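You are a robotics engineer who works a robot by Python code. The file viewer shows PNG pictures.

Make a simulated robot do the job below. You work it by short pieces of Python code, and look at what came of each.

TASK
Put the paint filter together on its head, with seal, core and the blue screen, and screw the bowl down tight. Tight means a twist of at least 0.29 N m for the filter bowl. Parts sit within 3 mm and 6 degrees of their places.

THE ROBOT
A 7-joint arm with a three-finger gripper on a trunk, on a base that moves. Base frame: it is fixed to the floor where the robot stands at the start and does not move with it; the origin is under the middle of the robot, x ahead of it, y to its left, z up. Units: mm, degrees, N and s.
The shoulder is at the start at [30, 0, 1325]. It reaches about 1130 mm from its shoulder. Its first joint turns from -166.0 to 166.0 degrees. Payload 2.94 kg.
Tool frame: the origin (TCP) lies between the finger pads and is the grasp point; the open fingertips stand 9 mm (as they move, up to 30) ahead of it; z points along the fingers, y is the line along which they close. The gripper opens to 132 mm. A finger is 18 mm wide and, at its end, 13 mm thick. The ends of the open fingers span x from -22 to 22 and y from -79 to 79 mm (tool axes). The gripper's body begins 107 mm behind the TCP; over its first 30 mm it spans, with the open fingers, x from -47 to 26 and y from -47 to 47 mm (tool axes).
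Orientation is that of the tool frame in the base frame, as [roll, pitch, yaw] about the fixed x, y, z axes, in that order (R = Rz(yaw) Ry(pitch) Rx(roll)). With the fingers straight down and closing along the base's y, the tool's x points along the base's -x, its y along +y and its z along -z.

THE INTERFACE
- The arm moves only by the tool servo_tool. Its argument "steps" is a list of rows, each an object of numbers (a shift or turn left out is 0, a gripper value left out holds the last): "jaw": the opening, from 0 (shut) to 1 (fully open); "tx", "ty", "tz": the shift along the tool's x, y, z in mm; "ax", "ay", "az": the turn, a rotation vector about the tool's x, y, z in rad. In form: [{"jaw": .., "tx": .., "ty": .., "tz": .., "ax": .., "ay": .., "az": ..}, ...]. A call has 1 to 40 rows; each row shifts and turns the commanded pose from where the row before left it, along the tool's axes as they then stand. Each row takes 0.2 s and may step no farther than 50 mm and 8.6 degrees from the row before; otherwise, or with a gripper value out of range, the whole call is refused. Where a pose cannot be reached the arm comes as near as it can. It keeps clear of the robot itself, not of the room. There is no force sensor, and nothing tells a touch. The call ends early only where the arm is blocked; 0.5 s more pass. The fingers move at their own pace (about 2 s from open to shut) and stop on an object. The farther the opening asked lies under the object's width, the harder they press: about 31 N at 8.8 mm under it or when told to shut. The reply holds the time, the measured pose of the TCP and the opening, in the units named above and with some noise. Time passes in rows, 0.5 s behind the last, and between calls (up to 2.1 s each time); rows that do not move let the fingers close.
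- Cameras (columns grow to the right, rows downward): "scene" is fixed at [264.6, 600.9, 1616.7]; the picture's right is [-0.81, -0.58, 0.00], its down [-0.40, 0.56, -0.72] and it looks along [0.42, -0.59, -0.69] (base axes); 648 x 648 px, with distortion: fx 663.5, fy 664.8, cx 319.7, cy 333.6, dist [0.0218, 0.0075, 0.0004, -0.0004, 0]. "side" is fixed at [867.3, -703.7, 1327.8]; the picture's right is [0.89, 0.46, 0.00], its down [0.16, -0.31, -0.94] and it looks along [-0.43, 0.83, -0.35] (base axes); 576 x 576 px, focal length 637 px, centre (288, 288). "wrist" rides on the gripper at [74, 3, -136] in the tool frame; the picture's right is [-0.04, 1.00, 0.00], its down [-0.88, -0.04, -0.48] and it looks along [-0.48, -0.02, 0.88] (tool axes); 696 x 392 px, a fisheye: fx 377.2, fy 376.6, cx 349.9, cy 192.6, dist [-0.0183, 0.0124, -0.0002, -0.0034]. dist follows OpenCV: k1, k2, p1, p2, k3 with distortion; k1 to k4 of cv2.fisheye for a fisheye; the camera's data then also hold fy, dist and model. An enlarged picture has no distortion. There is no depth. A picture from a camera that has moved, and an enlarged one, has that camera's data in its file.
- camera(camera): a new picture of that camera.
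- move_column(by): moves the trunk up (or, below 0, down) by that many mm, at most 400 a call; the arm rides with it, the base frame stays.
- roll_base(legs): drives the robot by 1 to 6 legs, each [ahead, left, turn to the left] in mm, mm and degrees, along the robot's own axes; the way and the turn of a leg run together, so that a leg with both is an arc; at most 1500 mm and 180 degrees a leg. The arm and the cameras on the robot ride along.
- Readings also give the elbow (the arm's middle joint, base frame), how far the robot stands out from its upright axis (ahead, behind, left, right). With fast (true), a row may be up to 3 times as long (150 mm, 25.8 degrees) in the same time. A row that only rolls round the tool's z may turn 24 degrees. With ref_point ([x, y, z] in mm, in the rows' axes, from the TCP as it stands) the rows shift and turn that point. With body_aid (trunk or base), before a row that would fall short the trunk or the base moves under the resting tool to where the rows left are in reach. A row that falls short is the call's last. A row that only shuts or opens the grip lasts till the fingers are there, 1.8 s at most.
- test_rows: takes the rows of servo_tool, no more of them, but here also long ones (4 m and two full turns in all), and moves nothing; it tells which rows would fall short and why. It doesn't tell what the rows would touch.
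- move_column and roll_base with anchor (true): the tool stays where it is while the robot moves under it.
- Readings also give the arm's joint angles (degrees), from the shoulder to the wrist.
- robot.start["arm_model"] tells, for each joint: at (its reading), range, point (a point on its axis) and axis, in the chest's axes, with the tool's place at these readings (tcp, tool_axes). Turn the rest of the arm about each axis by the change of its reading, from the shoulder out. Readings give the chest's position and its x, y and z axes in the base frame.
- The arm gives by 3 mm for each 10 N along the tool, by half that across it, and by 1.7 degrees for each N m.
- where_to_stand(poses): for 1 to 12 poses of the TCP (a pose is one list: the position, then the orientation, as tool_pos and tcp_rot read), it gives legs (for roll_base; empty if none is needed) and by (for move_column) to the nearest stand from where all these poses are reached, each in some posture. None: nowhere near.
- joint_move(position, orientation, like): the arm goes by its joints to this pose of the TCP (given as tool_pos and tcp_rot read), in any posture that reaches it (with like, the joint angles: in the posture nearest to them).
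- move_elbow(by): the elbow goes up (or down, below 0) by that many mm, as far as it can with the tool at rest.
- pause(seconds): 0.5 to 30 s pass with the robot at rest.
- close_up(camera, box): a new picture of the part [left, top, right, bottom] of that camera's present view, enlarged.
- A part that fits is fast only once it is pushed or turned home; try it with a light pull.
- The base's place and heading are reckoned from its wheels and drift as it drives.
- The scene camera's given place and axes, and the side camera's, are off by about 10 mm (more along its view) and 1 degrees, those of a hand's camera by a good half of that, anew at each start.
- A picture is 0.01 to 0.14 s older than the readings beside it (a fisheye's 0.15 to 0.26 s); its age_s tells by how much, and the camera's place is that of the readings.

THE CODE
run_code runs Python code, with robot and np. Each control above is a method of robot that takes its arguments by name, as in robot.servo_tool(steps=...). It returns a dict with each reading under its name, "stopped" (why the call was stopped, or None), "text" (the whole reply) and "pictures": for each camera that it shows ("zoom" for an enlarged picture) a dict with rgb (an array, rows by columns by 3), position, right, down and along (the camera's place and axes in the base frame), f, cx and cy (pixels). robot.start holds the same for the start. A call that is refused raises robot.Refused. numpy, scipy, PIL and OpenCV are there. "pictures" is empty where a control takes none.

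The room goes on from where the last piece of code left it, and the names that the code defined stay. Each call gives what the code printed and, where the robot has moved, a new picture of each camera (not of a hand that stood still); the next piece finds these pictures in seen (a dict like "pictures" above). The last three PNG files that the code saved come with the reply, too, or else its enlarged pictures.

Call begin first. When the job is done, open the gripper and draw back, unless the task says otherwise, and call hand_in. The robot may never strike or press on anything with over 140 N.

Request:
begin()

```text
The code runs in /workdir/runs/start0.
time_s: 0.0
tool_pos: [425.9, -321.8, 1119.3]
tcp_rot: [-180.0, -0.1, 180.0]
grip_width: 132.2
joint angles: [39.3, 11.5, 28.1, 102.5, 0.1, 37.8, -39.4]
elbow: [198.8, -137.5, 1692.1]
trunk travel left (down, up): [-388.0, 152.0]
robot x, y, heading: [-0.3, -5.6, 0.0]
stands out: [493.0, 270.0, 276.0, 410.0]
chest position: [4.9, -1.5, 1324.9]
chest axes: [[1.0, 0.0, -0.0035], [0.0, 1.0, 0.0014], [0.0035, -0.0014, 1.0]]
at 0 s; pictures: scene, wrist, side
```

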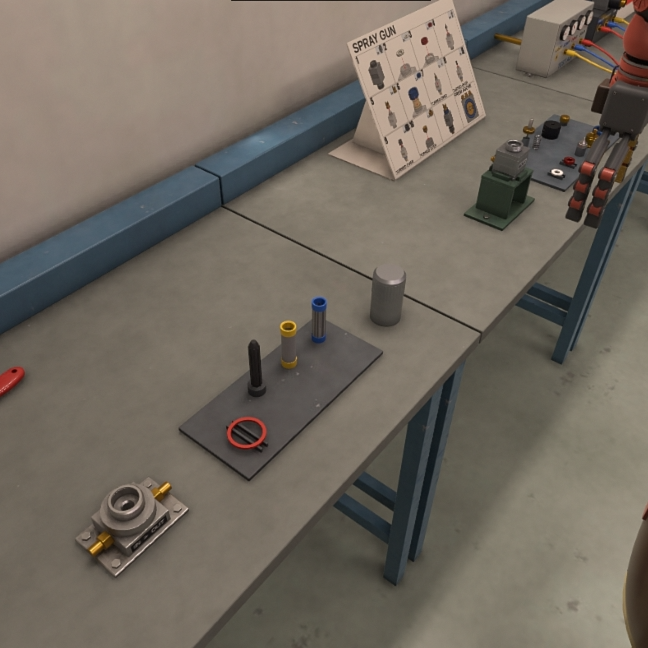

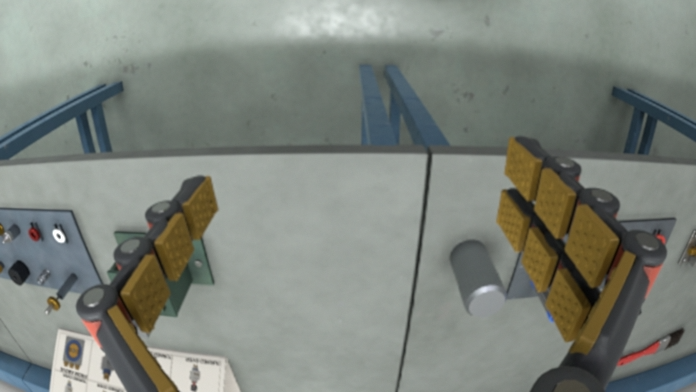

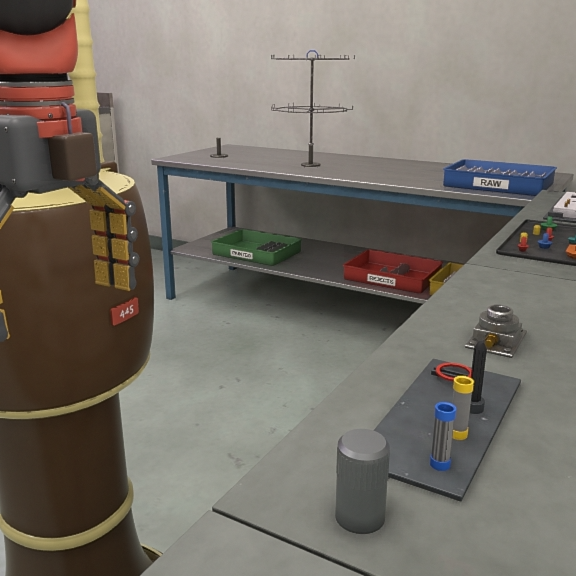

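```python
import cv2, json
from PIL import Image
print(robot.start.keys())
print(robot.start['text'])
print(robot.start['arm_model'])
for k,v in robot.start['pictures'].items():
    print(k,{a:b for a,b in v.items() if a!='rgb'})
r1=robot.close_up(camera='scene',box=[60,450,210,600])
r2=robot.close_up(camera='scene',box=[200,280,380,460])
r3=robot.close_up(camera='side',box=[400,280,560,440])
print(r1['text'])
print({a:b for a,b in r1['pictures']['zoom'].items() if a!='rgb'})
```

```text
dict_keys(['stopped', 'text', 'time_s', 'tool_pos', 'tcp_rot', 'grip_width', 'joint angles', 'elbow', 'trunk travel left (down, up)', 'robot x, y, heading', 'stands out', 'chest position', 'chest axes', 'pictures', 'arm_model'])
time_s: 0.0
tool_pos: [425.9, -321.8, 1119.3]
tcp_rot: [-180.0, -0.1, 180.0]
grip_width: 132.2
joint angles: [39.3, 11.5, 28.1, 102.5, 0.1, 37.8, -39.4]
elbow: [198.8, -137.5, 1692.1]
trunk travel left (down, up): [-388.0, 152.0]
robot x, y, heading: [-0.3, -5.6, 0.0]
stands out: [493.0, 270.0, 276.0, 410.0]
chest position: [4.9, -1.5, 1324.9]
chest axes: [[1.0, 0.0, -0.0035], [0.0, 1.0, 0.0014], [0.0035, -0.0014, 1.0]]
{'at': [39.3, 11.45, 28.05, 102.52, 0.1, 37.84, -39.38], 'range': [[-164.0, 164.0], [-84.0, 118.0], [-26.0, 95.0], [2.0, 147.0], [-164.0, 164.0], [-115.0, 115.0], [-172.0, 172.0]], 'point': [[26.0, 1.7, -176.8], [25.4, 1.9, 1.2], [59.0, -25.9, 220.5], [193.3, -136.1, 367.2], [281.9, -208.4, 289.0], [416.3, -318.2, 68.4], [416.7, -318.3, -1.6]], 'axis': [[0.0035, -0.0014, -1.0], [0.6334, 0.7738, 0.0011], [0.6334, 0.7738, 0.0011], [0.6334, 0.7738, 0.0011], [0.4789, -0.3909, -0.786], [0.6345, 0.7729, 0.0022], [0.006, -0.0021, -1.0]], 'slides': [False, False, False, False, False, False, False], 'tcp': [417.9, -318.7, -199.6], 'tool_axes': [[-1.0, 0.0001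, -0.006], [0.0001, 1.0, -0.0021], [0.006, -0.0021, -1.0]]}
scene {'position': array([ 264.6,  600.9, 1616.7]), 'right': array([-0.8117, -0.5841,  0.    ]), 'down': array([-0.4031,  0.5602, -0.7236]), 'along': array([ 0.4227, -0.5874, -0.6902]), 'f': 663.5, 'cx': 319.7, 'cy': 333.6, 'fy': 664.8, 'dist': array([ 0.0218,  0.0075,  0.0004, -0.0004,  0.    ]), 'model': 'radial', 'age_s': 0.048}
wrist {'position': array([ 351.8, -318.7, 1254.3]), 'right': array([ 4.330e-02,  9.991e-01, -2.000e-04]), 'down': array([ 0.8794, -0.0381,  0.4746]), 'along': array([ 0.4742, -0.0207, -0.8802]), 'f': 377.2, 'cx': 349.9, 'cy': 192.6, 'fy': 376.6, 'dist': array([-0.0183,  0.0124, -0.0002, -0.0034]), 'model': 'fisheye', 'age_s': 0.19}
side {'position': array([ 867.3, -703.7, 1327.8]), 'right': array([0.8867, 0.4624, 0.    ]), 'down': array([ 0.1616, -0.3099, -0.9369]), 'along': array([-0.4332,  0.8307, -0.3495]), 'f': 636.7, 'cx': 288.0, 'cy': 288.0, 'age_s': 0.025}
4.34 times; it has an f, cx and cy of its own
{'position': array([ 264.6,  600.9, 1616.7]), 'right': array([-0.8117, -0.5841,  0.    ]), 'down': array([-0.4031,  0.5602, -0.7236]), 'along': array([ 0.4227, -0.5874, -0.6902]), 'f': 2880.2, 'cx': 1121.6, 'cy': -501.2, 'age_s': 0.048}
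at 0 s; pictures: 002_zoom.png, 003_zoom.png, 004_zoom.png
```

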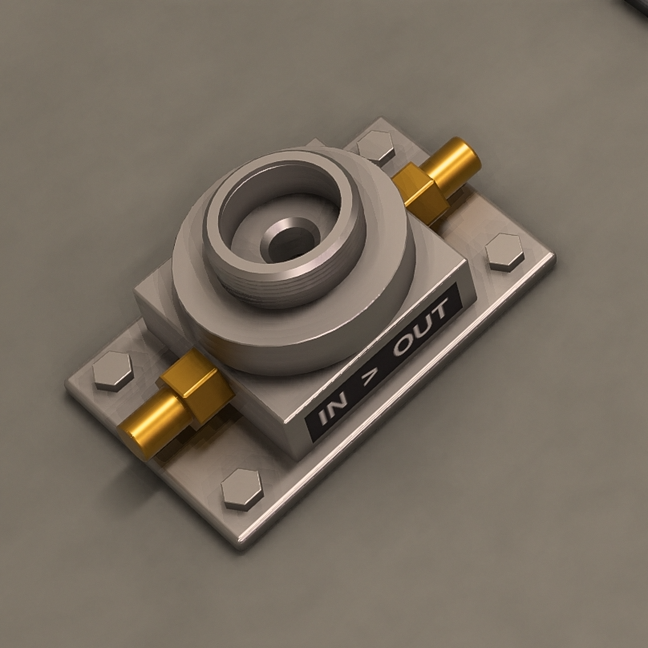

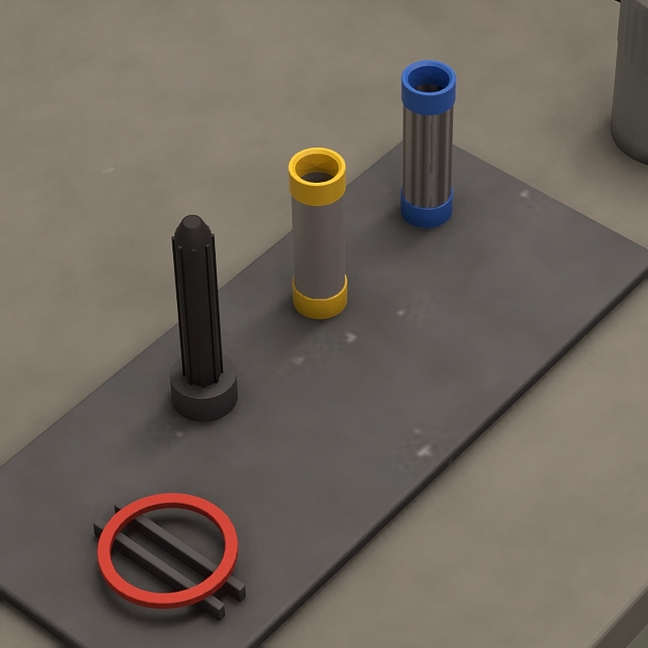

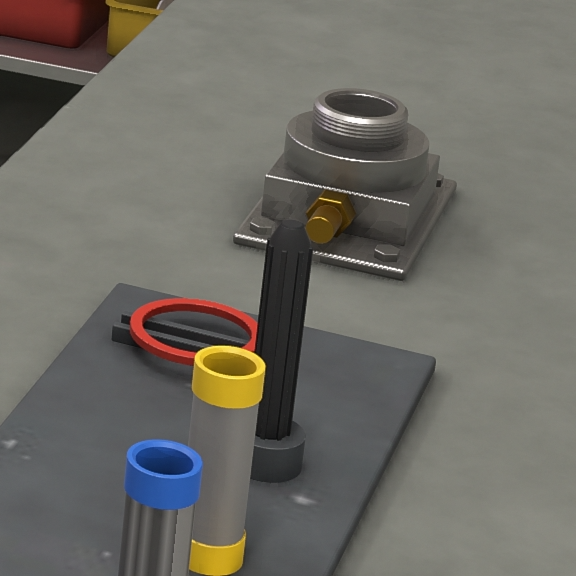

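```python
Z={}
Z['sc_head']=r1['pictures']['zoom'];Z['sc_tray']=r2['pictures']['zoom'];Z['sd_tray']=r3['pictures']['zoom']
Z['sc_core']=robot.close_up(camera='scene',box=[205,335,315,445])['pictures']['zoom']
Z['sd_bowl']=robot.close_up(camera='side',box=[330,390,480,540])['pictures']['zoom']
Z['sc_bowl']=robot.close_up(camera='scene',box=[300,245,410,355])['pictures']['zoom']
```

```text
at 0 s; pictures: 005_zoom.png, 006_zoom.png, 007_zoom.png
```

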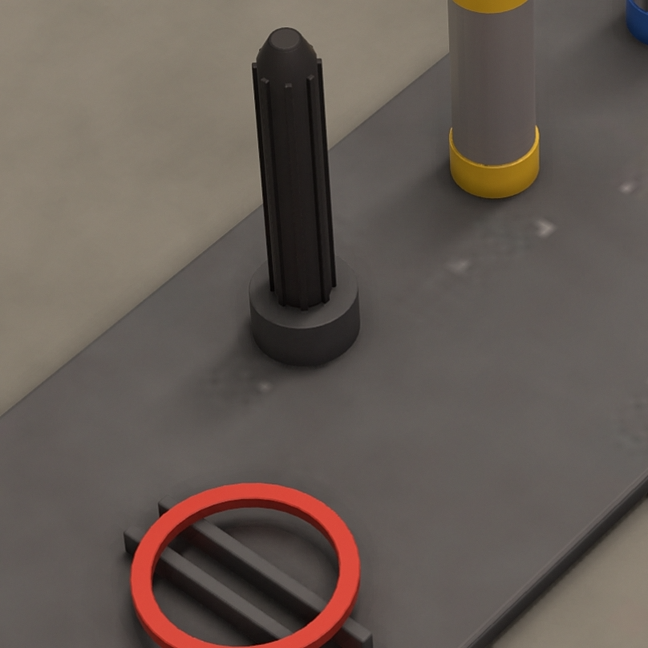

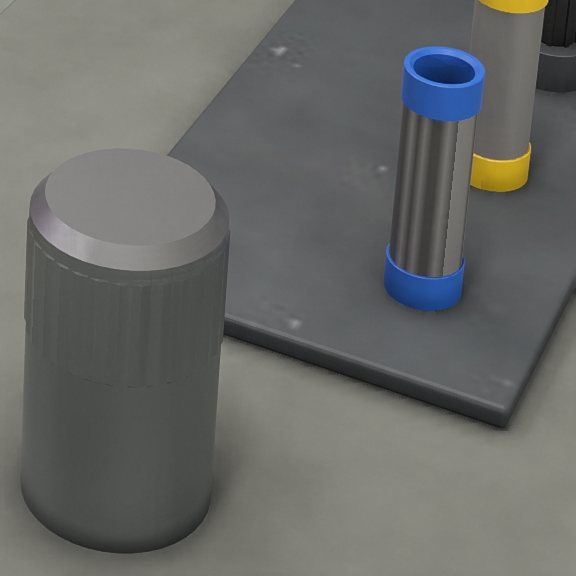

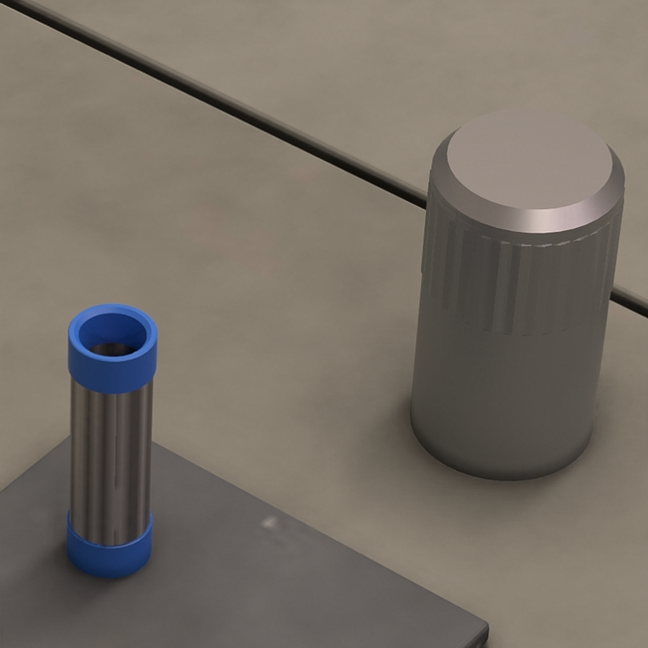

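```python
Z['sd_head']=robot.close_up(camera='side',box=[450,280,546,376])['pictures']['zoom']
Z['sd_core']=robot.close_up(camera='side',box=[420,330,516,426])['pictures']['zoom']
Z['sc_card']=robot.close_up(camera='scene',box=[330,0,510,180])['pictures']['zoom']
```

```text
at 0 s; pictures: 008_zoom.png, 009_zoom.png, 010_zoom.png
```

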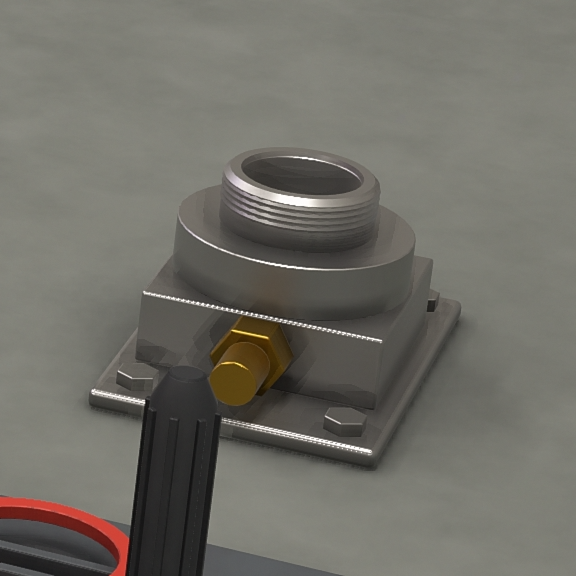

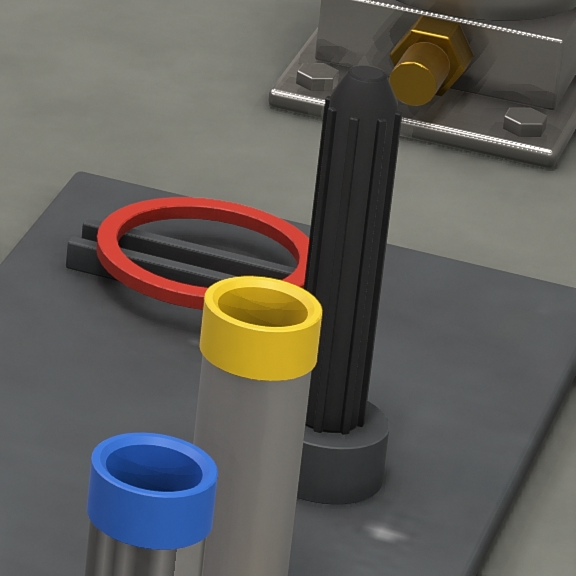

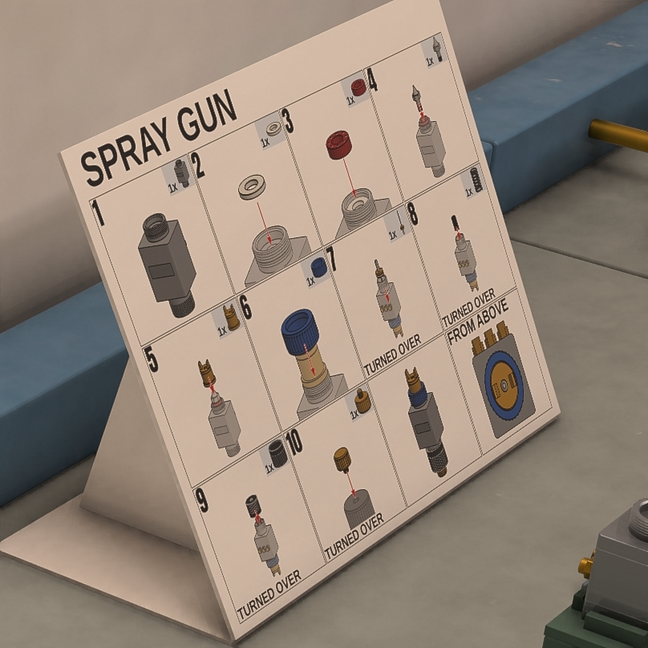

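```python
from scipy.spatial.transform import Rotation as Rot
from scipy.optimize import least_squares
np.set_printoptions(precision=2,suppress=True,linewidth=160)
def camR(p):
    M=np.array([p['right'],p['down'],p['along']],float).T
    U,S,Vt=np.linalg.svd(M); return U@Vt
def ray_c(p,uv):
    uv=np.array(uv,float).reshape(-1,1,2)
    K=np.array([[p['f'],0,p['cx']],[0,p.get('fy',p['f']),p['cy']],[0,0,1]])
    m=p.get('model')
    if m=='fisheye': n=cv2.fisheye.undistortPoints(uv,K,np.array(p['dist'],float))
    elif m=='radial': n=cv2.undistortPoints(uv,K,np.array(p['dist'],float))
    else: n=cv2.undistortPoints(uv,K,None)
    n=n.reshape(-1,2); d=np.c_[n,np.ones(len(n))]
    return d/np.linalg.norm(d,axis=1,keepdims=True)
def ray(p,uv):
    return np.array(p['position'],float),(camR(p)@ray_c(p,uv).T).T.squeeze()
def proj_c(p,Xc):
    Xc=np.atleast_2d(Xc)
    m=p.get('model'); f=p['f']; fy=p.get('fy',f)
    if m=='fisheye':
        r=np.hypot(Xc[:,0],Xc[:,1]); th=np.arctan2(r,Xc[:,2]); k=p['dist']
        td=th*(1+k[0]*th**2+k[1]*th**4+k[2]*th**6+k[3]*th**8)
        s=td/np.maximum(r,1e-9); x=Xc[:,0]*s;y=Xc[:,1]*s
    else:
        x=Xc[:,0]/Xc[:,2];y=Xc[:,1]/Xc[:,2]
        if m=='radial':
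            k1,k2,p1,p2,k3=p['dist']; r2=x*x+y*y; q=1+k1*r2+k2*r2**2+k3*r2**3
            x,y=x*q+2*p1*x*y+p2*(r2+2*x*x), y*q+p1*(r2+2*y*y)+2*p2*x*y
    return np.c_[f*x+p['cx'],fy*y+p['cy']]
def proj(p,X):
    X=np.atleast_2d(np.array(X,float))
    return proj_c(p,(X-np.array(p['position']))@camR(p))
def tri(obs):
    A=np.zeros((3,3));b=np.zeros(3);L=[]
    for p,uv in obs:
        o,d=ray(p,uv);P=np.eye(3)-np.outer(d,d);A+=P;b+=P@o;L.append((P,o))
    X=np.linalg.solve(A,b)
    return X,np.array([np.linalg.norm(P@(X-o)) for P,o in L])
def onz(p,uv,z):
    o,d=ray(p,uv); return o+d*(z-o[2])/d[2]
T={'neck':[(Z['sc_head'],(284,212)),(Z['sd_head'],(301,175))],
 'coretop':[(Z['sc_core'],(286,39)),(Z['sd_core'],(367,73))],
 'bluetop':[(Z['sc_bowl'],(113,330)),(Z['sd_bowl'],(444,67))],
 'yeltop':[(Z['sc_tray'],(317,165)),(Z['sd_core'],(262,303))],
 'bowltop':[(Z['sc_bowl'],(529,159)),(Z['sd_bowl'],(130,196))],
 'seal':[(Z['sc_tray'],(168,547)),(Z['sd_core'],(208,245))],
 'traycorner':[(Z['sc_bowl'],(489,624)),(Z['sd_bowl'],(130,290))],
 'traycorner2':[(Z['sc_bowl'],(103,412)),(Z['sd_bowl'],(507,415))],
 'platecorner':[(Z['sc_head'],(555,256)),(Z['sd_head'],(91,394))],
 'platecorner2':[(Z['sc_head'],(381,118)),(Z['sd_head'],(373,456))],
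}
for k,v in T.items(): print(k,*tri(v))
S0=robot.start['pictures']
print('tableedge',*tri([(S0['scene'],(481,333)),(S0['side'],(213,511))]))
```

```text
neck [720.9  373.34 907.05] [0.07 0.07]
coretop [736.49 108.39 957.99] [1.57 1.57]
bluetop [728.41 -39.72 933.82] [1.66 1.66]
yeltop [732.51  34.36 934.63] [1.42 1.42]
bowltop [ 671.78 -158.67  941.17] [1.47 1.47]
seal [690.65 186.87 866.86] [0.7 0.7]
traycorner [636.71 -78.56 846.69] [9.16 9.16]
traycorner2 [765.95 -86.08 850.84] [2.07 2.07]
platecorner [678.74 318.16 851.23] [0.03 0.03]
platecorner2 [757.38 314.26 851.37] [0.13 0.13]
tableedge [ 519.8  -222.04  838.87] [0.41 0.41]
at 0 s; pictures: none, as the robot has not moved
```

```python
def width(p,uv1,uv2,X):
    o,d1=ray(p,uv1);o,d2=ray(p,uv2)
    return np.linalg.norm(d1-d2)*np.linalg.norm(np.array(X)-o)
def height(p,uv,xy):
    # z at which ray passes nearest to the vertical line at xy
    o,d=ray(p,uv); t=((np.array(xy)-o[:2])@d[:2])/(d[:2]@d[:2]); return o+t*d
N=[720.9,373.3,907]
print('neck OD',width(Z['sd_head'],(221,188),(381,196),N),'ID',width(Z['sd_head'],(242,172),(363,180),N),'flange',width(Z['sd_head'],(177,222),(415,240),N))
print('flange z',height(Z['sd_head'],(296,230),N[:2]))
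print('neck ID sc',width(Z['sc_head'],(218,218),(343,198),N), 'OD',width(Z['sc_head'],(203,238),(366,212),N),'bore',width(Z['sc_head'],(260,246),(320,236),N),width(Z['sc_head'],(270,246),(313,240),N))
print('floor',height(Z['sc_head'],(290,241),N[:2]),'flange',height(Z['sc_head'],(290,245),N[:2]))
Sx=[690.6,186.9,867]
print('seal OD',width(Z['sc_core'],(131,578),(360,568),Sx),'ID',width(Z['sc_core'],(152,578),(340,568),Sx))
print('seal th',width(Z['sd_core'],(190,197),(190,206),Sx),width(Z['sd_core'],(180,291),(180,306),Sx))
C=[736.5,108.4,958]
print('core D',width(Z['sd_core'],(324,110),(402,118),C),'base',width(Z['sc_core'],(249,295),(359,290),[736,108,865]), 'basetop',height(Z['sc_core'],(304,290),C[:2]),height(Z['sc_core'],(305,324),C[:2]))
B=[728.4,-39.7,934]
print('blue OD',width(Z['sd_bowl'],(404,64),(485,71),B),'ID',width(Z['sd_bowl'],(413,66),(475,71),B),'bottom',height(Z['sd_bowl'],(424,285),B[:2]))
W=[671.8,-158.7,941]
print('bowl OD',width(Z['sd_bowl'],(28,215),(230,228),W),'low',width(Z['sd_bowl'],(21,478),(212,490),[672,-159,845]),'bottom',height(Z['sd_bowl'],(116,487),W[:2]))
print('rails',[onz(Z['sc_tray'],uv,861) for uv in [(95,524),(222,607),(116,506),(244,589)]])
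print('tray',[onz(S0['scene'],uv,852) for uv in [(180,429),(248,475),(382,351)]])
```

```text
neck OD 43.93583428452971 ID 33.25535326882505 flange 65.45069116836554
flange z [721.48 373.38 889.89]
neck ID sc 34.15740872005332 OD 44.50350162218478 bore 16.39064191591409 11.720838978284615
floor [721.41 374.32 892.74] flange [721.57 374.66 890.92]
seal OD 54.75328286067007 ID 44.9710871562174
seal th 2.2927664255683013 3.8001097136842446
core D 16.852184720797336 base 28.233235830407118 basetop [736.66 108.55 866.74] [737.09 108.96 853.68]
blue OD 24.105069243402 ID 18.447627850155513 bottom [730.44 -39.28 855.05]
bowl OD 55.03553514079757 low 54.732853645336135 bottom [ 673.23 -158.19  842.79]
rails [array([724.42, 191.74, 861.  ]), array([657.32, 193.61, 861.  ]), array([723.67, 179.9 , 861.  ]), array([655.82, 181.92, 861.  ])]
tray [array([780.48, 230.62, 852.  ]), array([649.41, 233.52, 852.  ]), array([626.85, -75.84, 852.  ])]
at 0 s; pictures: none, as the robot has not moved
```

```python
print([onz(S0['scene'],uv,844) for uv in [(481,333),(195,648),(330,490),(590,220)]])
print(robot.where_to_stand(poses=[[721,373,920,180,0,180],[721,373,1100,180,0,180],[672,-159,930,180,0,180],[690,187,880,180,0,180]]))
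```

```text
[array([ 517.78, -216.88,  844.  ]), array([553.24, 439.46, 844.  ]), array([547.91, 183.33, 844.  ]), array([ 485.26, -652.65,  844.  ])]
{'stopped': None, 'text': 'legs: [[75.0, 75.0, 0.0]]\nby: 0.0', 'legs': [[75.0, 75.0, 0.0]], 'by': 0.0, 'pictures': {}}
at 0 s; pictures: scene, wrist, side
```

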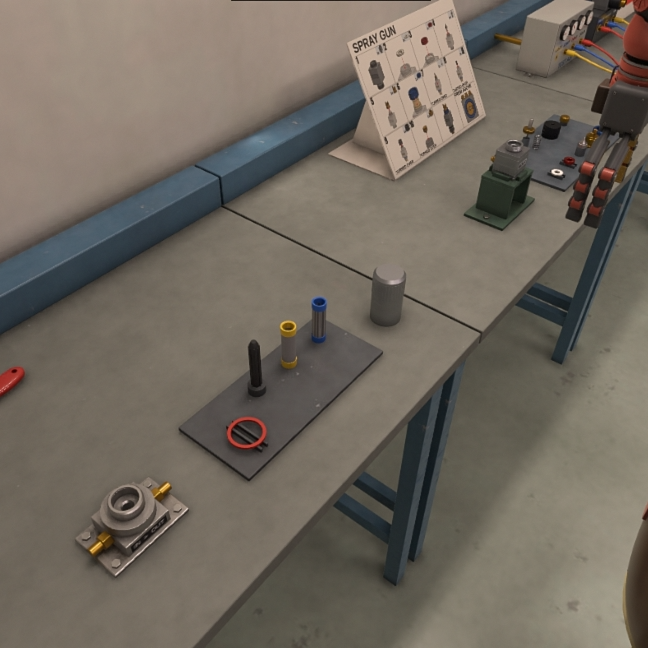

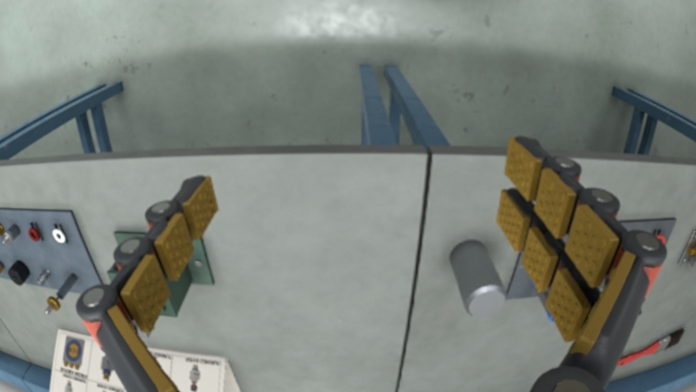

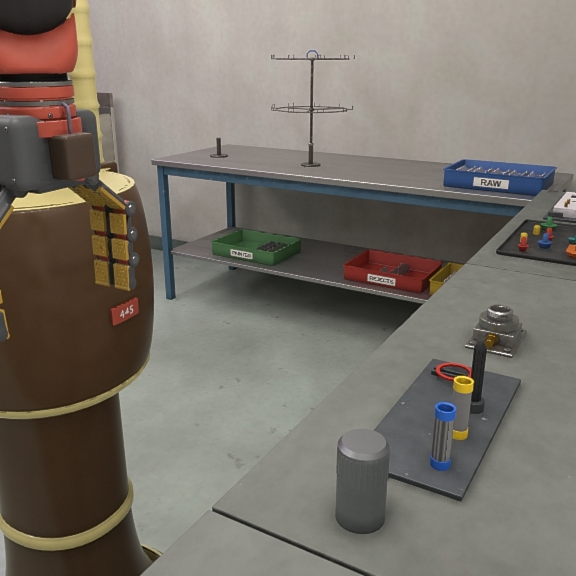

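```python
r=robot.roll_base(legs=[[130,150,0]])
print(r['text'])
def Rm(r): return Rot.from_euler('xyz',r['tcp_rot'],degrees=True).as_matrix()
ps=[];es=[]
for i in range(6):
    r=robot.pause(seconds=0.5); print(r['time_s'],r['tool_pos'],r['tcp_rot'],r['grip_width'],r['joint angles'])
```

```text
time_s: 2.1
tool_pos: [557.6, -170.9, 1118.6]
tcp_rot: [179.9, -0.2, -179.7]
grip_width: 132.2
joint angles: [39.2, 11.5, 28.0, 102.4, 0.0, 38.0, -39.2]
elbow: [329.8, 9.1, 1692.8]
trunk travel left (down, up): [-388.0, 152.0]
robot x, y, heading: [125.4, 150.9, 0.1]
stands out: [495.0, 295.0, 277.0, 409.0]
chest position: [134.5, 146.3, 1323.8]
chest axes: [[1.0, 0.0034, -0.0041], [-0.0033, 1.0, 0.001], [0.0041, -0.0009, 1.0]]
2.6 [555.2, -171.9, 1118.9] [179.8, -0.1, -179.7] 132.2 [39.3, 11.5, 28.0, 102.4, 0.1, 37.9, -39.3]
3.2 [555.1, -172.0, 1118.9] [179.8, -0.1, -179.7] 132.2 [39.3, 11.5, 28.0, 102.5, 0.1, 37.9, -39.4]
3.7 [555.3, -171.8, 1118.9] [179.8, -0.1, -179.7] 132.2 [39.3, 11.5, 28.0, 102.5, 0.1, 37.9, -39.4]
4.2 [555.3, -171.8, 1118.9] [179.8, -0.1, -179.7] 132.2 [39.3, 11.5, 28.0, 102.5, 0.1, 37.9, -39.4]
4.7 [555.3, -171.8, 1118.9] [179.8, -0.1, -179.7] 132.2 [39.3, 11.5, 28.0, 102.4, 0.1, 37.9, -39.4]
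5.2 [555.2, -171.8, 1118.9] [179.8, -0.1, -179.7] 132.2 [39.3, 11.5, 28.0, 102.4, 0.1, 37.9, -39.4]
at 5 s; pictures: scene, wrist, side
```

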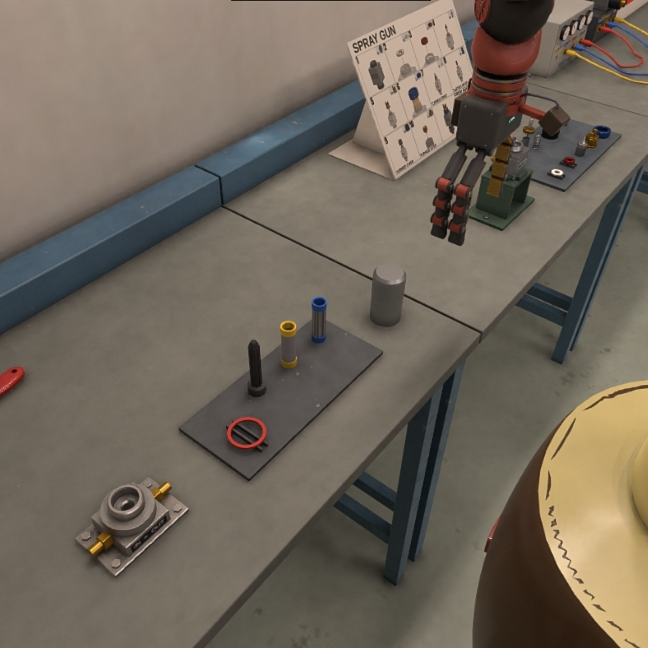

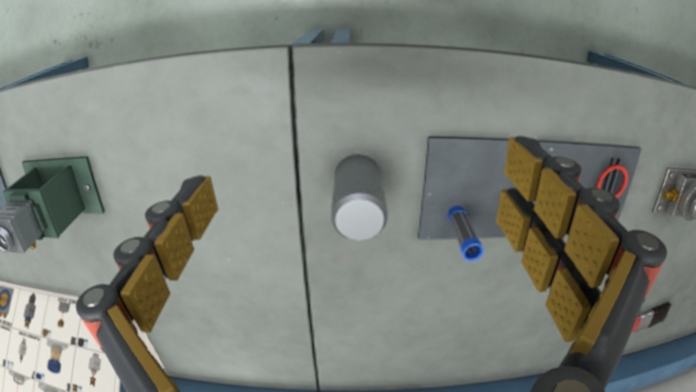

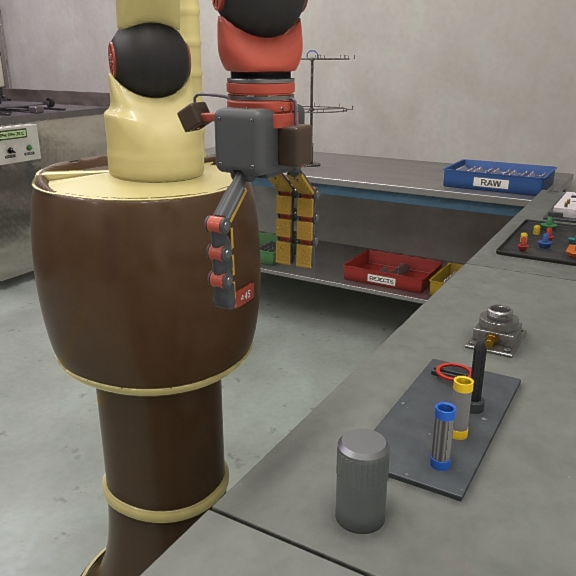

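```python
R0=np.diag([-1.,1.,-1.])
def Rpsi(psi): return Rot.from_euler('z',psi,degrees=True).as_matrix()@R0
last=r
def pose(r=None):
    r=r or last
    return np.array(r['tool_pos'],float),Rm(r)
def psi_of(R):
    y=R[:,1]; return np.degrees(np.arctan2(-y[0],y[1]))
def tilt_of(R): 
    return np.degrees(R[:2,2])
def rows_between(p0,R0_,p1,R1,step=25,astep=6,jaw=None,n=None,ease=True):
    rv=Rot.from_matrix(R0_.T@R1).as_rotvec(); d=np.linalg.norm(p1-p0)
    if n is None: n=int(max(1,np.ceil(d/step),np.ceil(np.degrees(np.linalg.norm(rv))/astep)))
    s=np.linspace(0,1,n+1)
    if ease and n>=3:
        n+=2; w=np.ones(n); w[0]=w[-1]=0.35; w[1]=w[-2]=0.75 
        s=np.r_[0,np.cumsum(w)/w.sum()]
    rows=[]
    for i in range(n):
        Ri=R0_@Rot.from_rotvec(rv*s[i]).as_matrix()
        t=Ri.T@((p1-p0)*(s[i+1]-s[i])); a=rv*(s[i+1]-s[i])
        row=dict(tx=float(t[0]),ty=float(t[1]),tz=float(t[2]),ax=float(a[0]),ay=float(a[1]),az=float(a[2]))
        if jaw is not None: row['jaw']=float(jaw)
        rows.append(row)
    return rows
def servo(rows,**kw):
    global last
    for i in range(0,len(rows),40):
        last=robot.servo_tool(steps=rows[i:i+40],**kw)
        if last['stopped']: print('STOPPED',last['stopped']); return False
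    return True
def settle(t=0.5):
    global last
    last=robot.pause(seconds=t); return last
def show(tag=''):
    p,R=pose(); print(tag,'t',last['time_s'],'pos',p,'psi %.2f'%psi_of(R),'tilt',tilt_of(R),'grip',last['grip_width'],'J',last['joint angles'])
def goto(p,psi=None,R=None,step=25,astep=6,jaw=None,fix=1,quiet=False):
    p=np.array(p,float)
    if R is None: R=Rpsi(psi if psi is not None else psi_of(pose()[1]))
    p0,Rr=pose()
    ok=servo(rows_between(p0,Rr,p,R,step,astep,jaw))
    settle()
    for i in range(fix):
        if not ok: break
        p0,Rr=pose()
        if np.linalg.norm(p0-p)<0.25 and np.degrees(Rot.from_matrix(Rr.T@R).magnitude())<0.15: break
        ok=servo(rows_between(p0,Rr,p,R,step,astep)); settle()
    if not quiet: show()
    return ok
def grip(mm,wait=2):
    servo([dict(jaw=float(np.clip(mm/132.,0,1)))]+[{} for _ in range(wait)])
    settle(); print('grip',last['grip_width'])
def zoom(cam,X,half=48,name=None):
    pic=robot.camera(camera=cam)['pictures'][cam] if cam=='wrist' else S0[cam]
    u,v=proj(pic,X)[0]; H,W=pic['rgb'].shape[:2]
    hw=half*W/H
    u=np.clip(u,hw,W-hw); v=np.clip(v,half,H-half)
    z=robot.close_up(camera=cam,box=[int(round(u-hw)),int(round(v-half)),int(round(u+hw)),int(round(v+half))])['pictures']['zoom']
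    z['tool']=pose(); z['cam']=cam
    if name: Z[name]=z
    return z
def save(name,*imgs):
    imgs=[i['rgb'] if isinstance(i,dict) else i for i in imgs]
    h=max(i.shape[0] for i in imgs)
    Image.fromarray(np.hstack([np.pad(i,((0,h-i.shape[0]),(0,0),(0,0))) for i in imgs]).astype(np.uint8)).save(name+'.png')
goto([620,-100,1100],-66,fix=0); goto([620,-100,1100],-66,fix=0)
ims=[]
for w in [132,70,52,24,14,0]:
    grip(w,4); show()
    ims.append(zoom('side',pose()[0]+[0,0,20],80,'fing%d'%w))
save('a',*ims[:2]);save('b',*ims[2:4]);save('c',*ims[4:])
```

```text
t 9.7 pos [ 620.   -99.9 1101. ] psi -65.90 tilt [-0.23 -0.21] grip 132.2 J [28.4, 13.9, 28.8, 100.3, -0.3, 36.9, 37.9]
 t 10.9 pos [ 619.   -99.  1100.4] psi -65.90 tilt [0.23 0.21] grip 132.2 J [28.7, 13.9, 28.9, 100.4, 0.5, 36.5, 37.0]
grip 132.2
 t 12.4 pos [ 618.9  -99.  1100.4] psi -65.90 tilt [0.23 0.21] grip 132.2 J [28.7, 13.9, 28.9, 100.4, 0.5, 36.5, 37.0]
grip 70.7
 t 15.3 pos [ 619.2  -98.  1100. ] psi -66.10 tilt [ 0.36 -0.06] grip 70.7 J [28.5, 13.8, 29.0, 100.5, 0.2, 36.2, 37.7]
grip 52.4
 t 17.6 pos [ 617.8  -99.2 1101. ] psi -66.10 tilt [0.31 0.03] grip 52.4 J [28.6, 13.9, 29.0, 100.4, 0.2, 36.4, 37.6]
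grip 24.2
 t 19.9 pos [ 619.5  -98.5 1100. ] psi -66.20 tilt [0.09 0.04] grip 24.2 J [28.6, 13.9, 29.0, 100.4, 0.2, 36.4, 37.6]
grip 14.5
 t 22.1 pos [ 619.2  -98.7 1100.5] psi -66.20 tilt [0.09 0.04] grip 14.5 J [28.6, 13.9, 28.9, 100.3, 0.3, 36.5, 37.6]
grip 0.1
 t 24.3 pos [ 618.6  -99.6 1100.9] psi -66.20 tilt [0.05 0.13] grip 0.1 J [28.6, 14.0, 28.9, 100.2, 0.3, 36.7, 37.5]
at 24 s; pictures: scene, wrist, side, a.png, b.png, c.png
```

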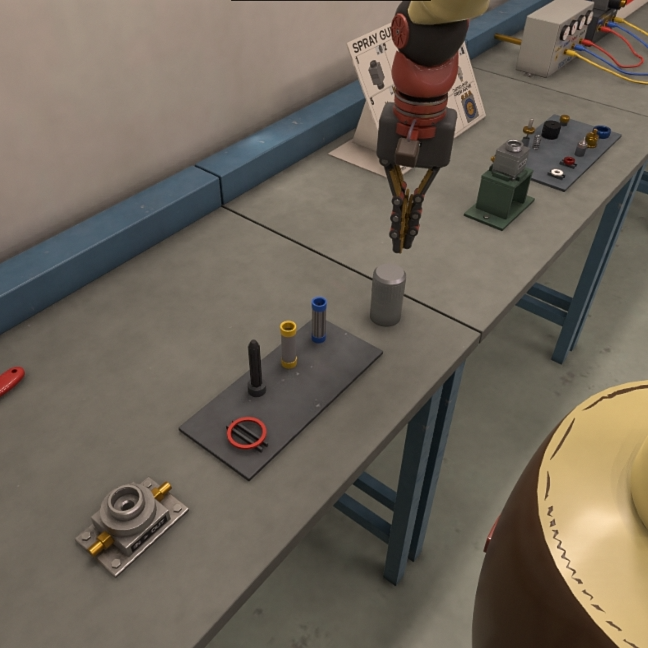

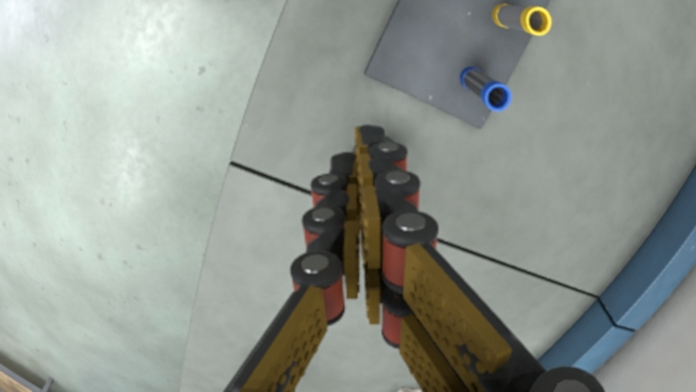

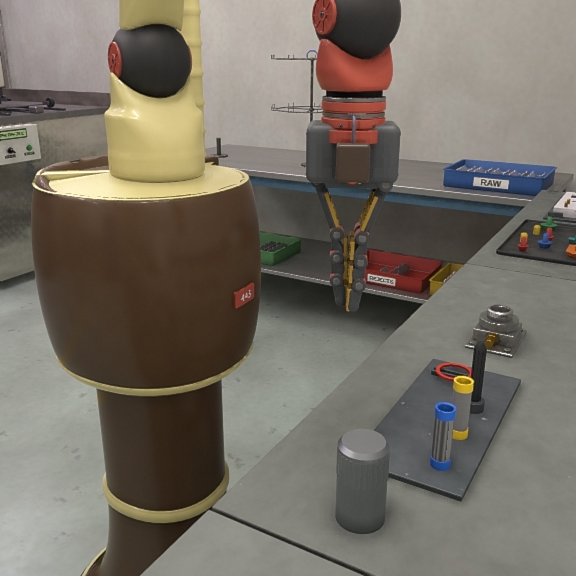

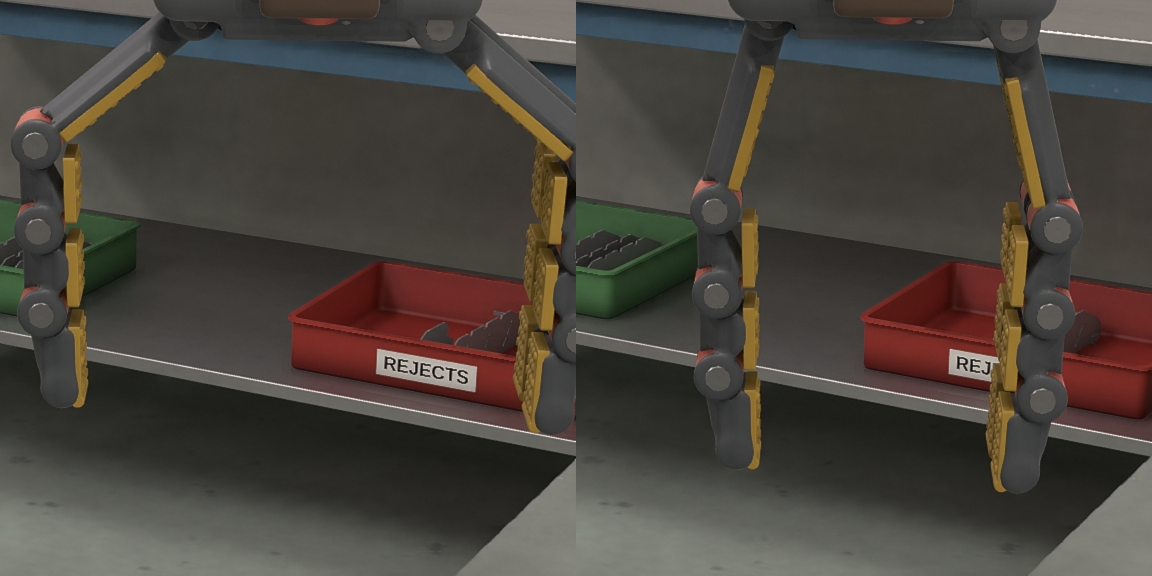

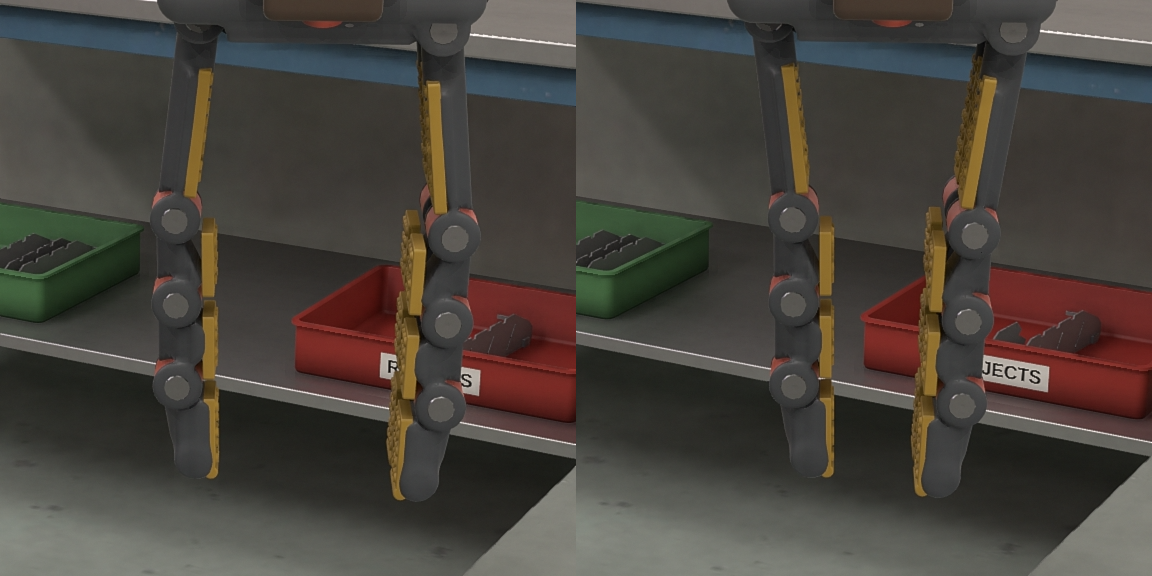

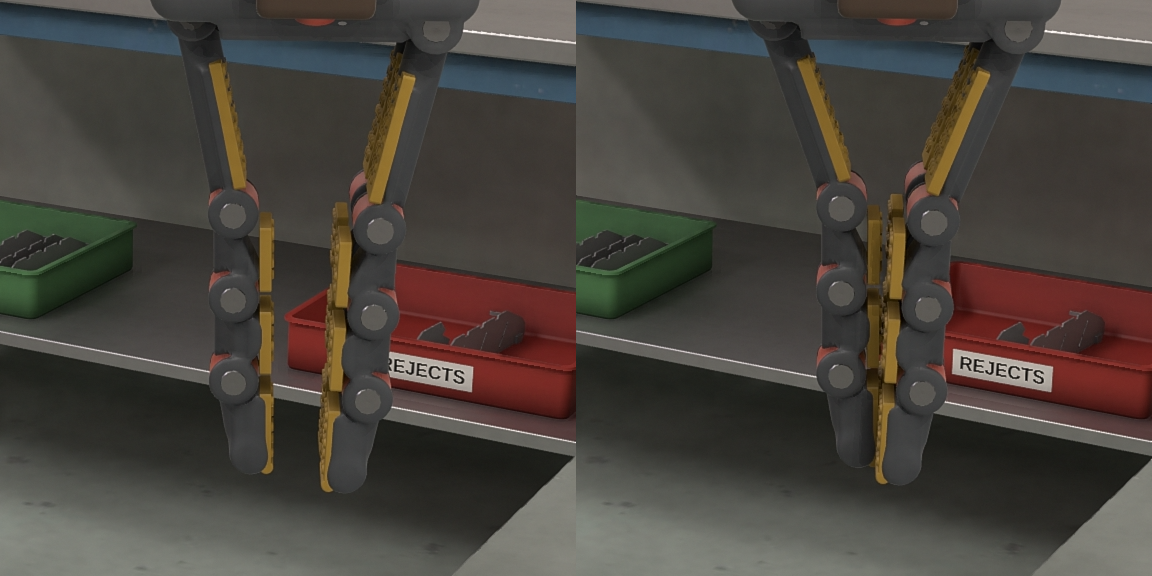

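```python
grip(132,4)
def bluec(img):
    a=img.astype(float); m=np.clip((a[...,2]-a[...,0]-50)/40,0,1)
    yy,xx=np.mgrid[:m.shape[0],:m.shape[1]]
    return np.array([(m*xx).sum(),(m*yy).sum()])/m.sum()
for i in range(10):
    if i<6: servo([{}])
    else: settle()
    z=robot.close_up(camera='wrist',box=[430,55,546,120])
    zz=z['pictures']['zoom']
    print(last['tool_pos'],last['tcp_rot'],last['joint angles'],last['chest position'],bluec(zz['rgb']),zz['position'],zz['along'],zz['f'])
print({a:b for a,b in zz.items() if a!='rgb'}); print(z['text']); print(last['text'])
```

```text
grip 132.2
[619.7, -99.2, 1099.3] [179.7, 0.1, 113.8] [28.6, 13.7, 29.0, 100.5, 0.3, 36.2, 37.6] [133.9, 147.2, 1323.8] [334.28 395.55] [ 591.6  -29.6 1235.6] [ 0.18 -0.45 -0.88] 1788.6
[619.7, -99.2, 1099.3] [179.7, 0.1, 113.8] [28.6, 13.7, 29.0, 100.5, 0.3, 36.2, 37.6] [133.9, 147.2, 1323.8] [333.59 394.68] [ 591.6  -29.6 1235.6] [ 0.18 -0.45 -0.88] 1788.6
[619.7, -99.2, 1099.3] [179.7, 0.1, 113.8] [28.6, 13.7, 29.0, 100.5, 0.3, 36.2, 37.6] [133.9, 147.2, 1323.8] [333.96 395.15] [ 591.6  -29.6 1235.6] [ 0.18 -0.45 -0.88] 1788.6
[619.7, -99.2, 1099.3] [179.7, 0.1, 113.8] [28.6, 13.7, 29.0, 100.5, 0.3, 36.2, 37.6] [133.9, 147.2, 1323.8] [334.42 395.69] [ 591.6  -29.6 1235.6] [ 0.18 -0.45 -0.88] 1788.6
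[619.7, -99.2, 1099.3] [179.7, 0.1, 113.8] [28.6, 13.7, 29.0, 100.5, 0.3, 36.2, 37.6] [133.9, 147.2, 1323.8] [333.48 394.56] [ 591.6  -29.6 1235.6] [ 0.18 -0.45 -0.88] 1788.6
[619.7, -99.2, 1099.3] [179.7, 0.1, 113.8] [28.6, 13.7, 29.0, 100.5, 0.3, 36.2, 37.6] [133.9, 147.2, 1323.8] [333.68 394.82] [ 591.6  -29.6 1235.6] [ 0.18 -0.45 -0.88] 1788.6
[619.7, -99.2, 1099.3] [179.7, 0.1, 113.8] [28.6, 13.7, 29.0, 100.5, 0.3, 36.2, 37.6] [133.9, 147.2, 1323.8] [334.26 395.45] [ 591.6  -29.6 1235.6] [ 0.18 -0.45 -0.88] 1788.6
[619.7, -99.2, 1099.3] [179.7, 0.1, 113.8] [28.6, 13.7, 29.0, 100.5, 0.3, 36.2, 37.6] [133.9, 147.2, 1323.8] [333.07 394.05] [ 591.6  -29.6 1235.6] [ 0.18 -0.45 -0.88] 1788.6
[619.7, -99.2, 1099.3] [179.7, 0.1, 113.8] [28.6, 13.7, 29.0, 100.5, 0.3, 36.2, 37.6] [133.9, 147.2, 1323.8] [334.25 395.44] [ 591.6  -29.6 1235.6] [ 0.18 -0.45 -0.88] 1788.6
[619.7, -99.2, 1099.3] [179.7, 0.1, 113.8] [28.6, 13.7, 29.0, 100.5, 0.3, 36.2, 37.6] [133.9, 147.2, 1323.8] [334.93 396.13] [ 591.6  -29.6 1235.6] [ 0.18 -0.45 -0.88] 1788.6
{'position': array([ 591.6,  -29.6, 1235.6]), 'right': array([0.93, 0.36, 0.01]), 'down': array([ 0.32, -0.82,  0.48]), 'along': array([ 0.18, -0.45, -0.88]), 'f': 1788.6, 'cx': -390.9, 'cy': 907.2, 'age_s': 0.211}
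4.74 times; it has an f, cx and cy of its own
time_s: 31.6
tool_pos: [619.7, -99.2, 1099.3]
tcp_rot: [179.7, 0.1, 113.8]
grip_width: 132.2
joint angles: [28.6, 13.7, 29.0, 100.5, 0.3, 36.2, 37.6]
elbow: [364.7, 36.5, 1678.0]
trunk travel left (down, up): [-388.0, 152.0]
robot x, y, heading: [125.2, 150.8, 0.1]
stands out: [578.0, 295.0, 277.0, 310.0]
chest position: [133.9, 147.2, 1323.8]
chest axes: [[1.0, 0.0032, -0.0041], [-0.0032, 1.0, 0.001], [0.0041, -0.0009, 1.0]]
at 32 s; pictures: scene, wrist, side, 061_zoom.png, 063_zoom.png, 065_zoom.png
```

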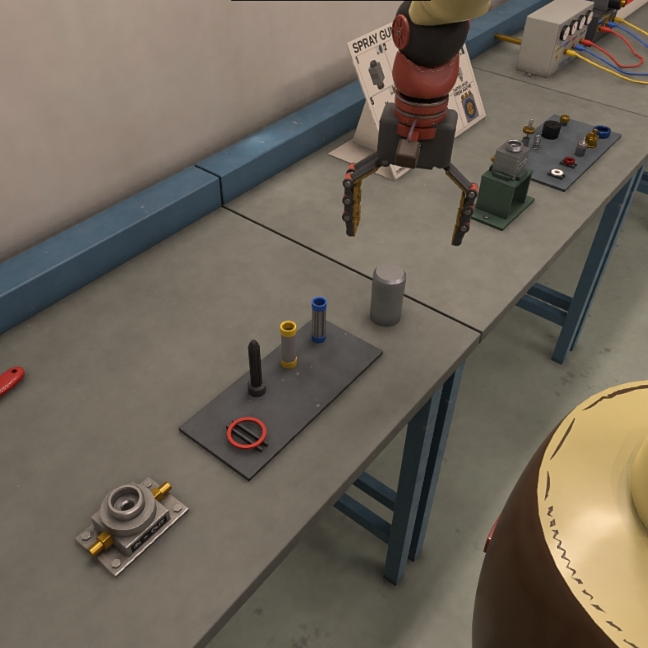

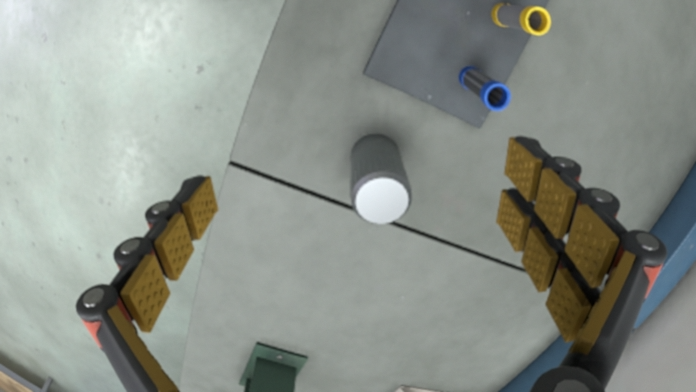

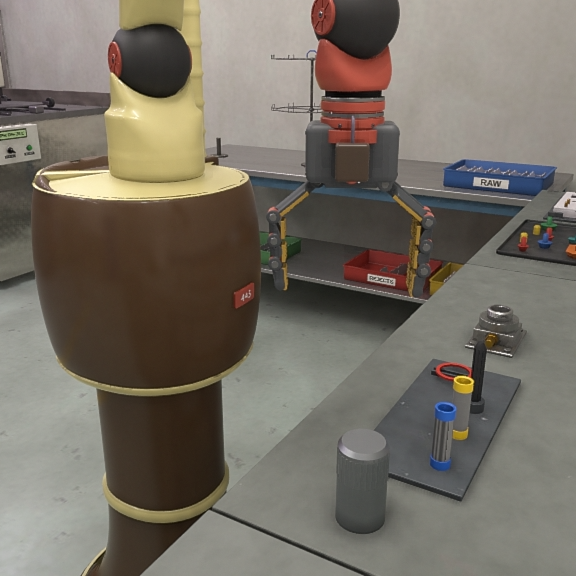

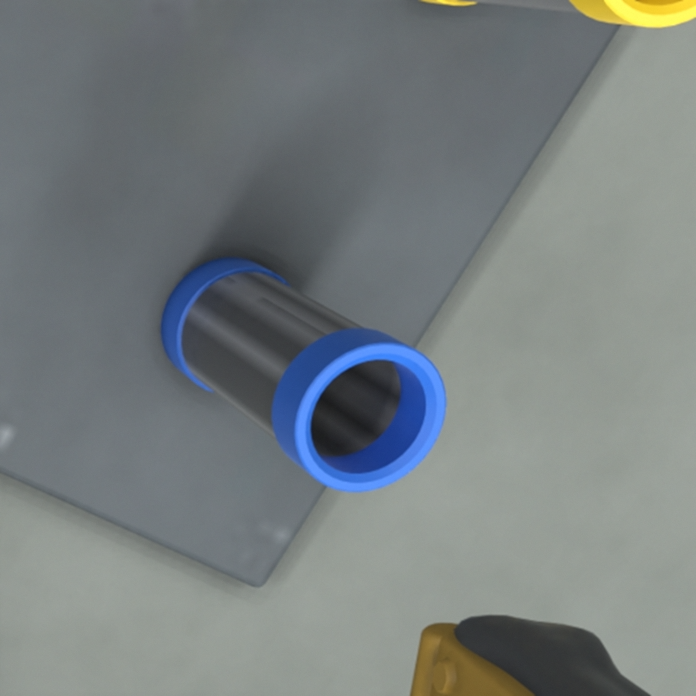

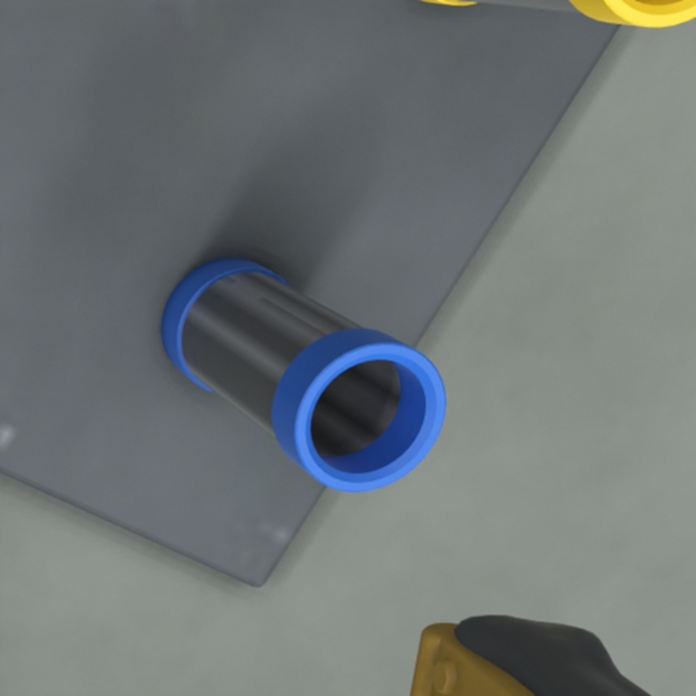

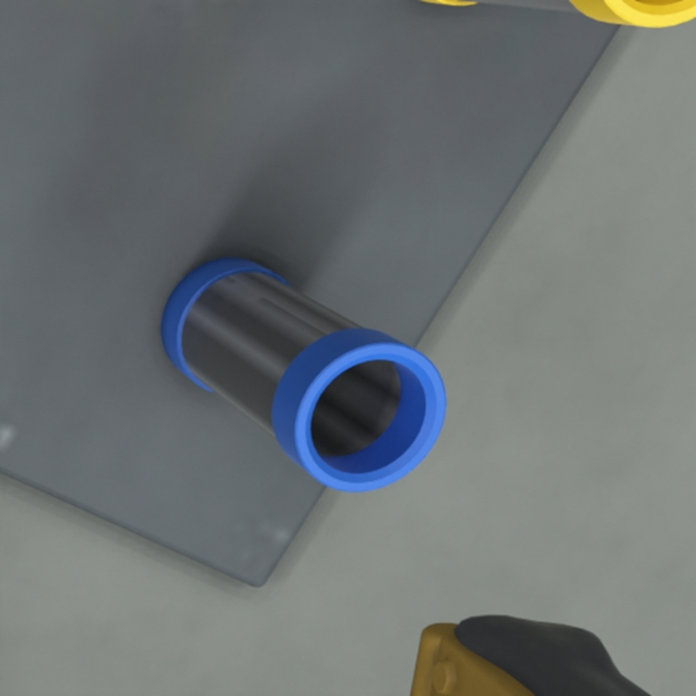

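```python
ref=Z['fing70']
def g(z): return cv2.cvtColor(z['rgb'],cv2.COLOR_RGB2GRAY).astype(np.float32)
tpl=g(ref)[2:24,240:400]
for w in [132,70,52,24,14,0]:
    z=Z['fing%d'%w]; im=np.pad(g(z),((20,0),(0,0)),mode='edge')
    res=cv2.matchTemplate(im[:70],tpl,cv2.TM_CCOEFF_NORMED); _,mx,_,loc=cv2.minMaxLoc(res)
    uv=np.array([loc[0]-z['cx'],loc[1]-20-z['cy']])
    p,R=z['tool']; pr=proj(z,p+R@[-20,0,-105])[0]-[z['cx'],z['cy']]
    print(w,round(mx,2),uv,pr,uv-pr,z['f'])
```

```text
132 0.95 [ 152.  -396.6] [ 208.61 -382.56] [-56.61 -14.04] 2292.3
70 1.0 [ 153.6 -397.6] [ 210.67 -382.41] [-57.07 -15.19] 2292.3
52 0.91 [ 152.4 -398.2] [ 204.44 -385.46] [-52.04 -12.74] 2292.3
24 0.93 [ 153.6 -394.6] [ 212.2  -381.49] [-58.6  -13.11] 2292.3
14 0.91 [ 152.6 -396.6] [ 210.98 -383.26] [-58.38 -13.34] 2292.3
0 0.95 [ 154.  -396.6] [ 207.76 -384.08] [-53.76 -12.52] 2292.3
at 32 s; pictures: none, as the robot has not moved
```

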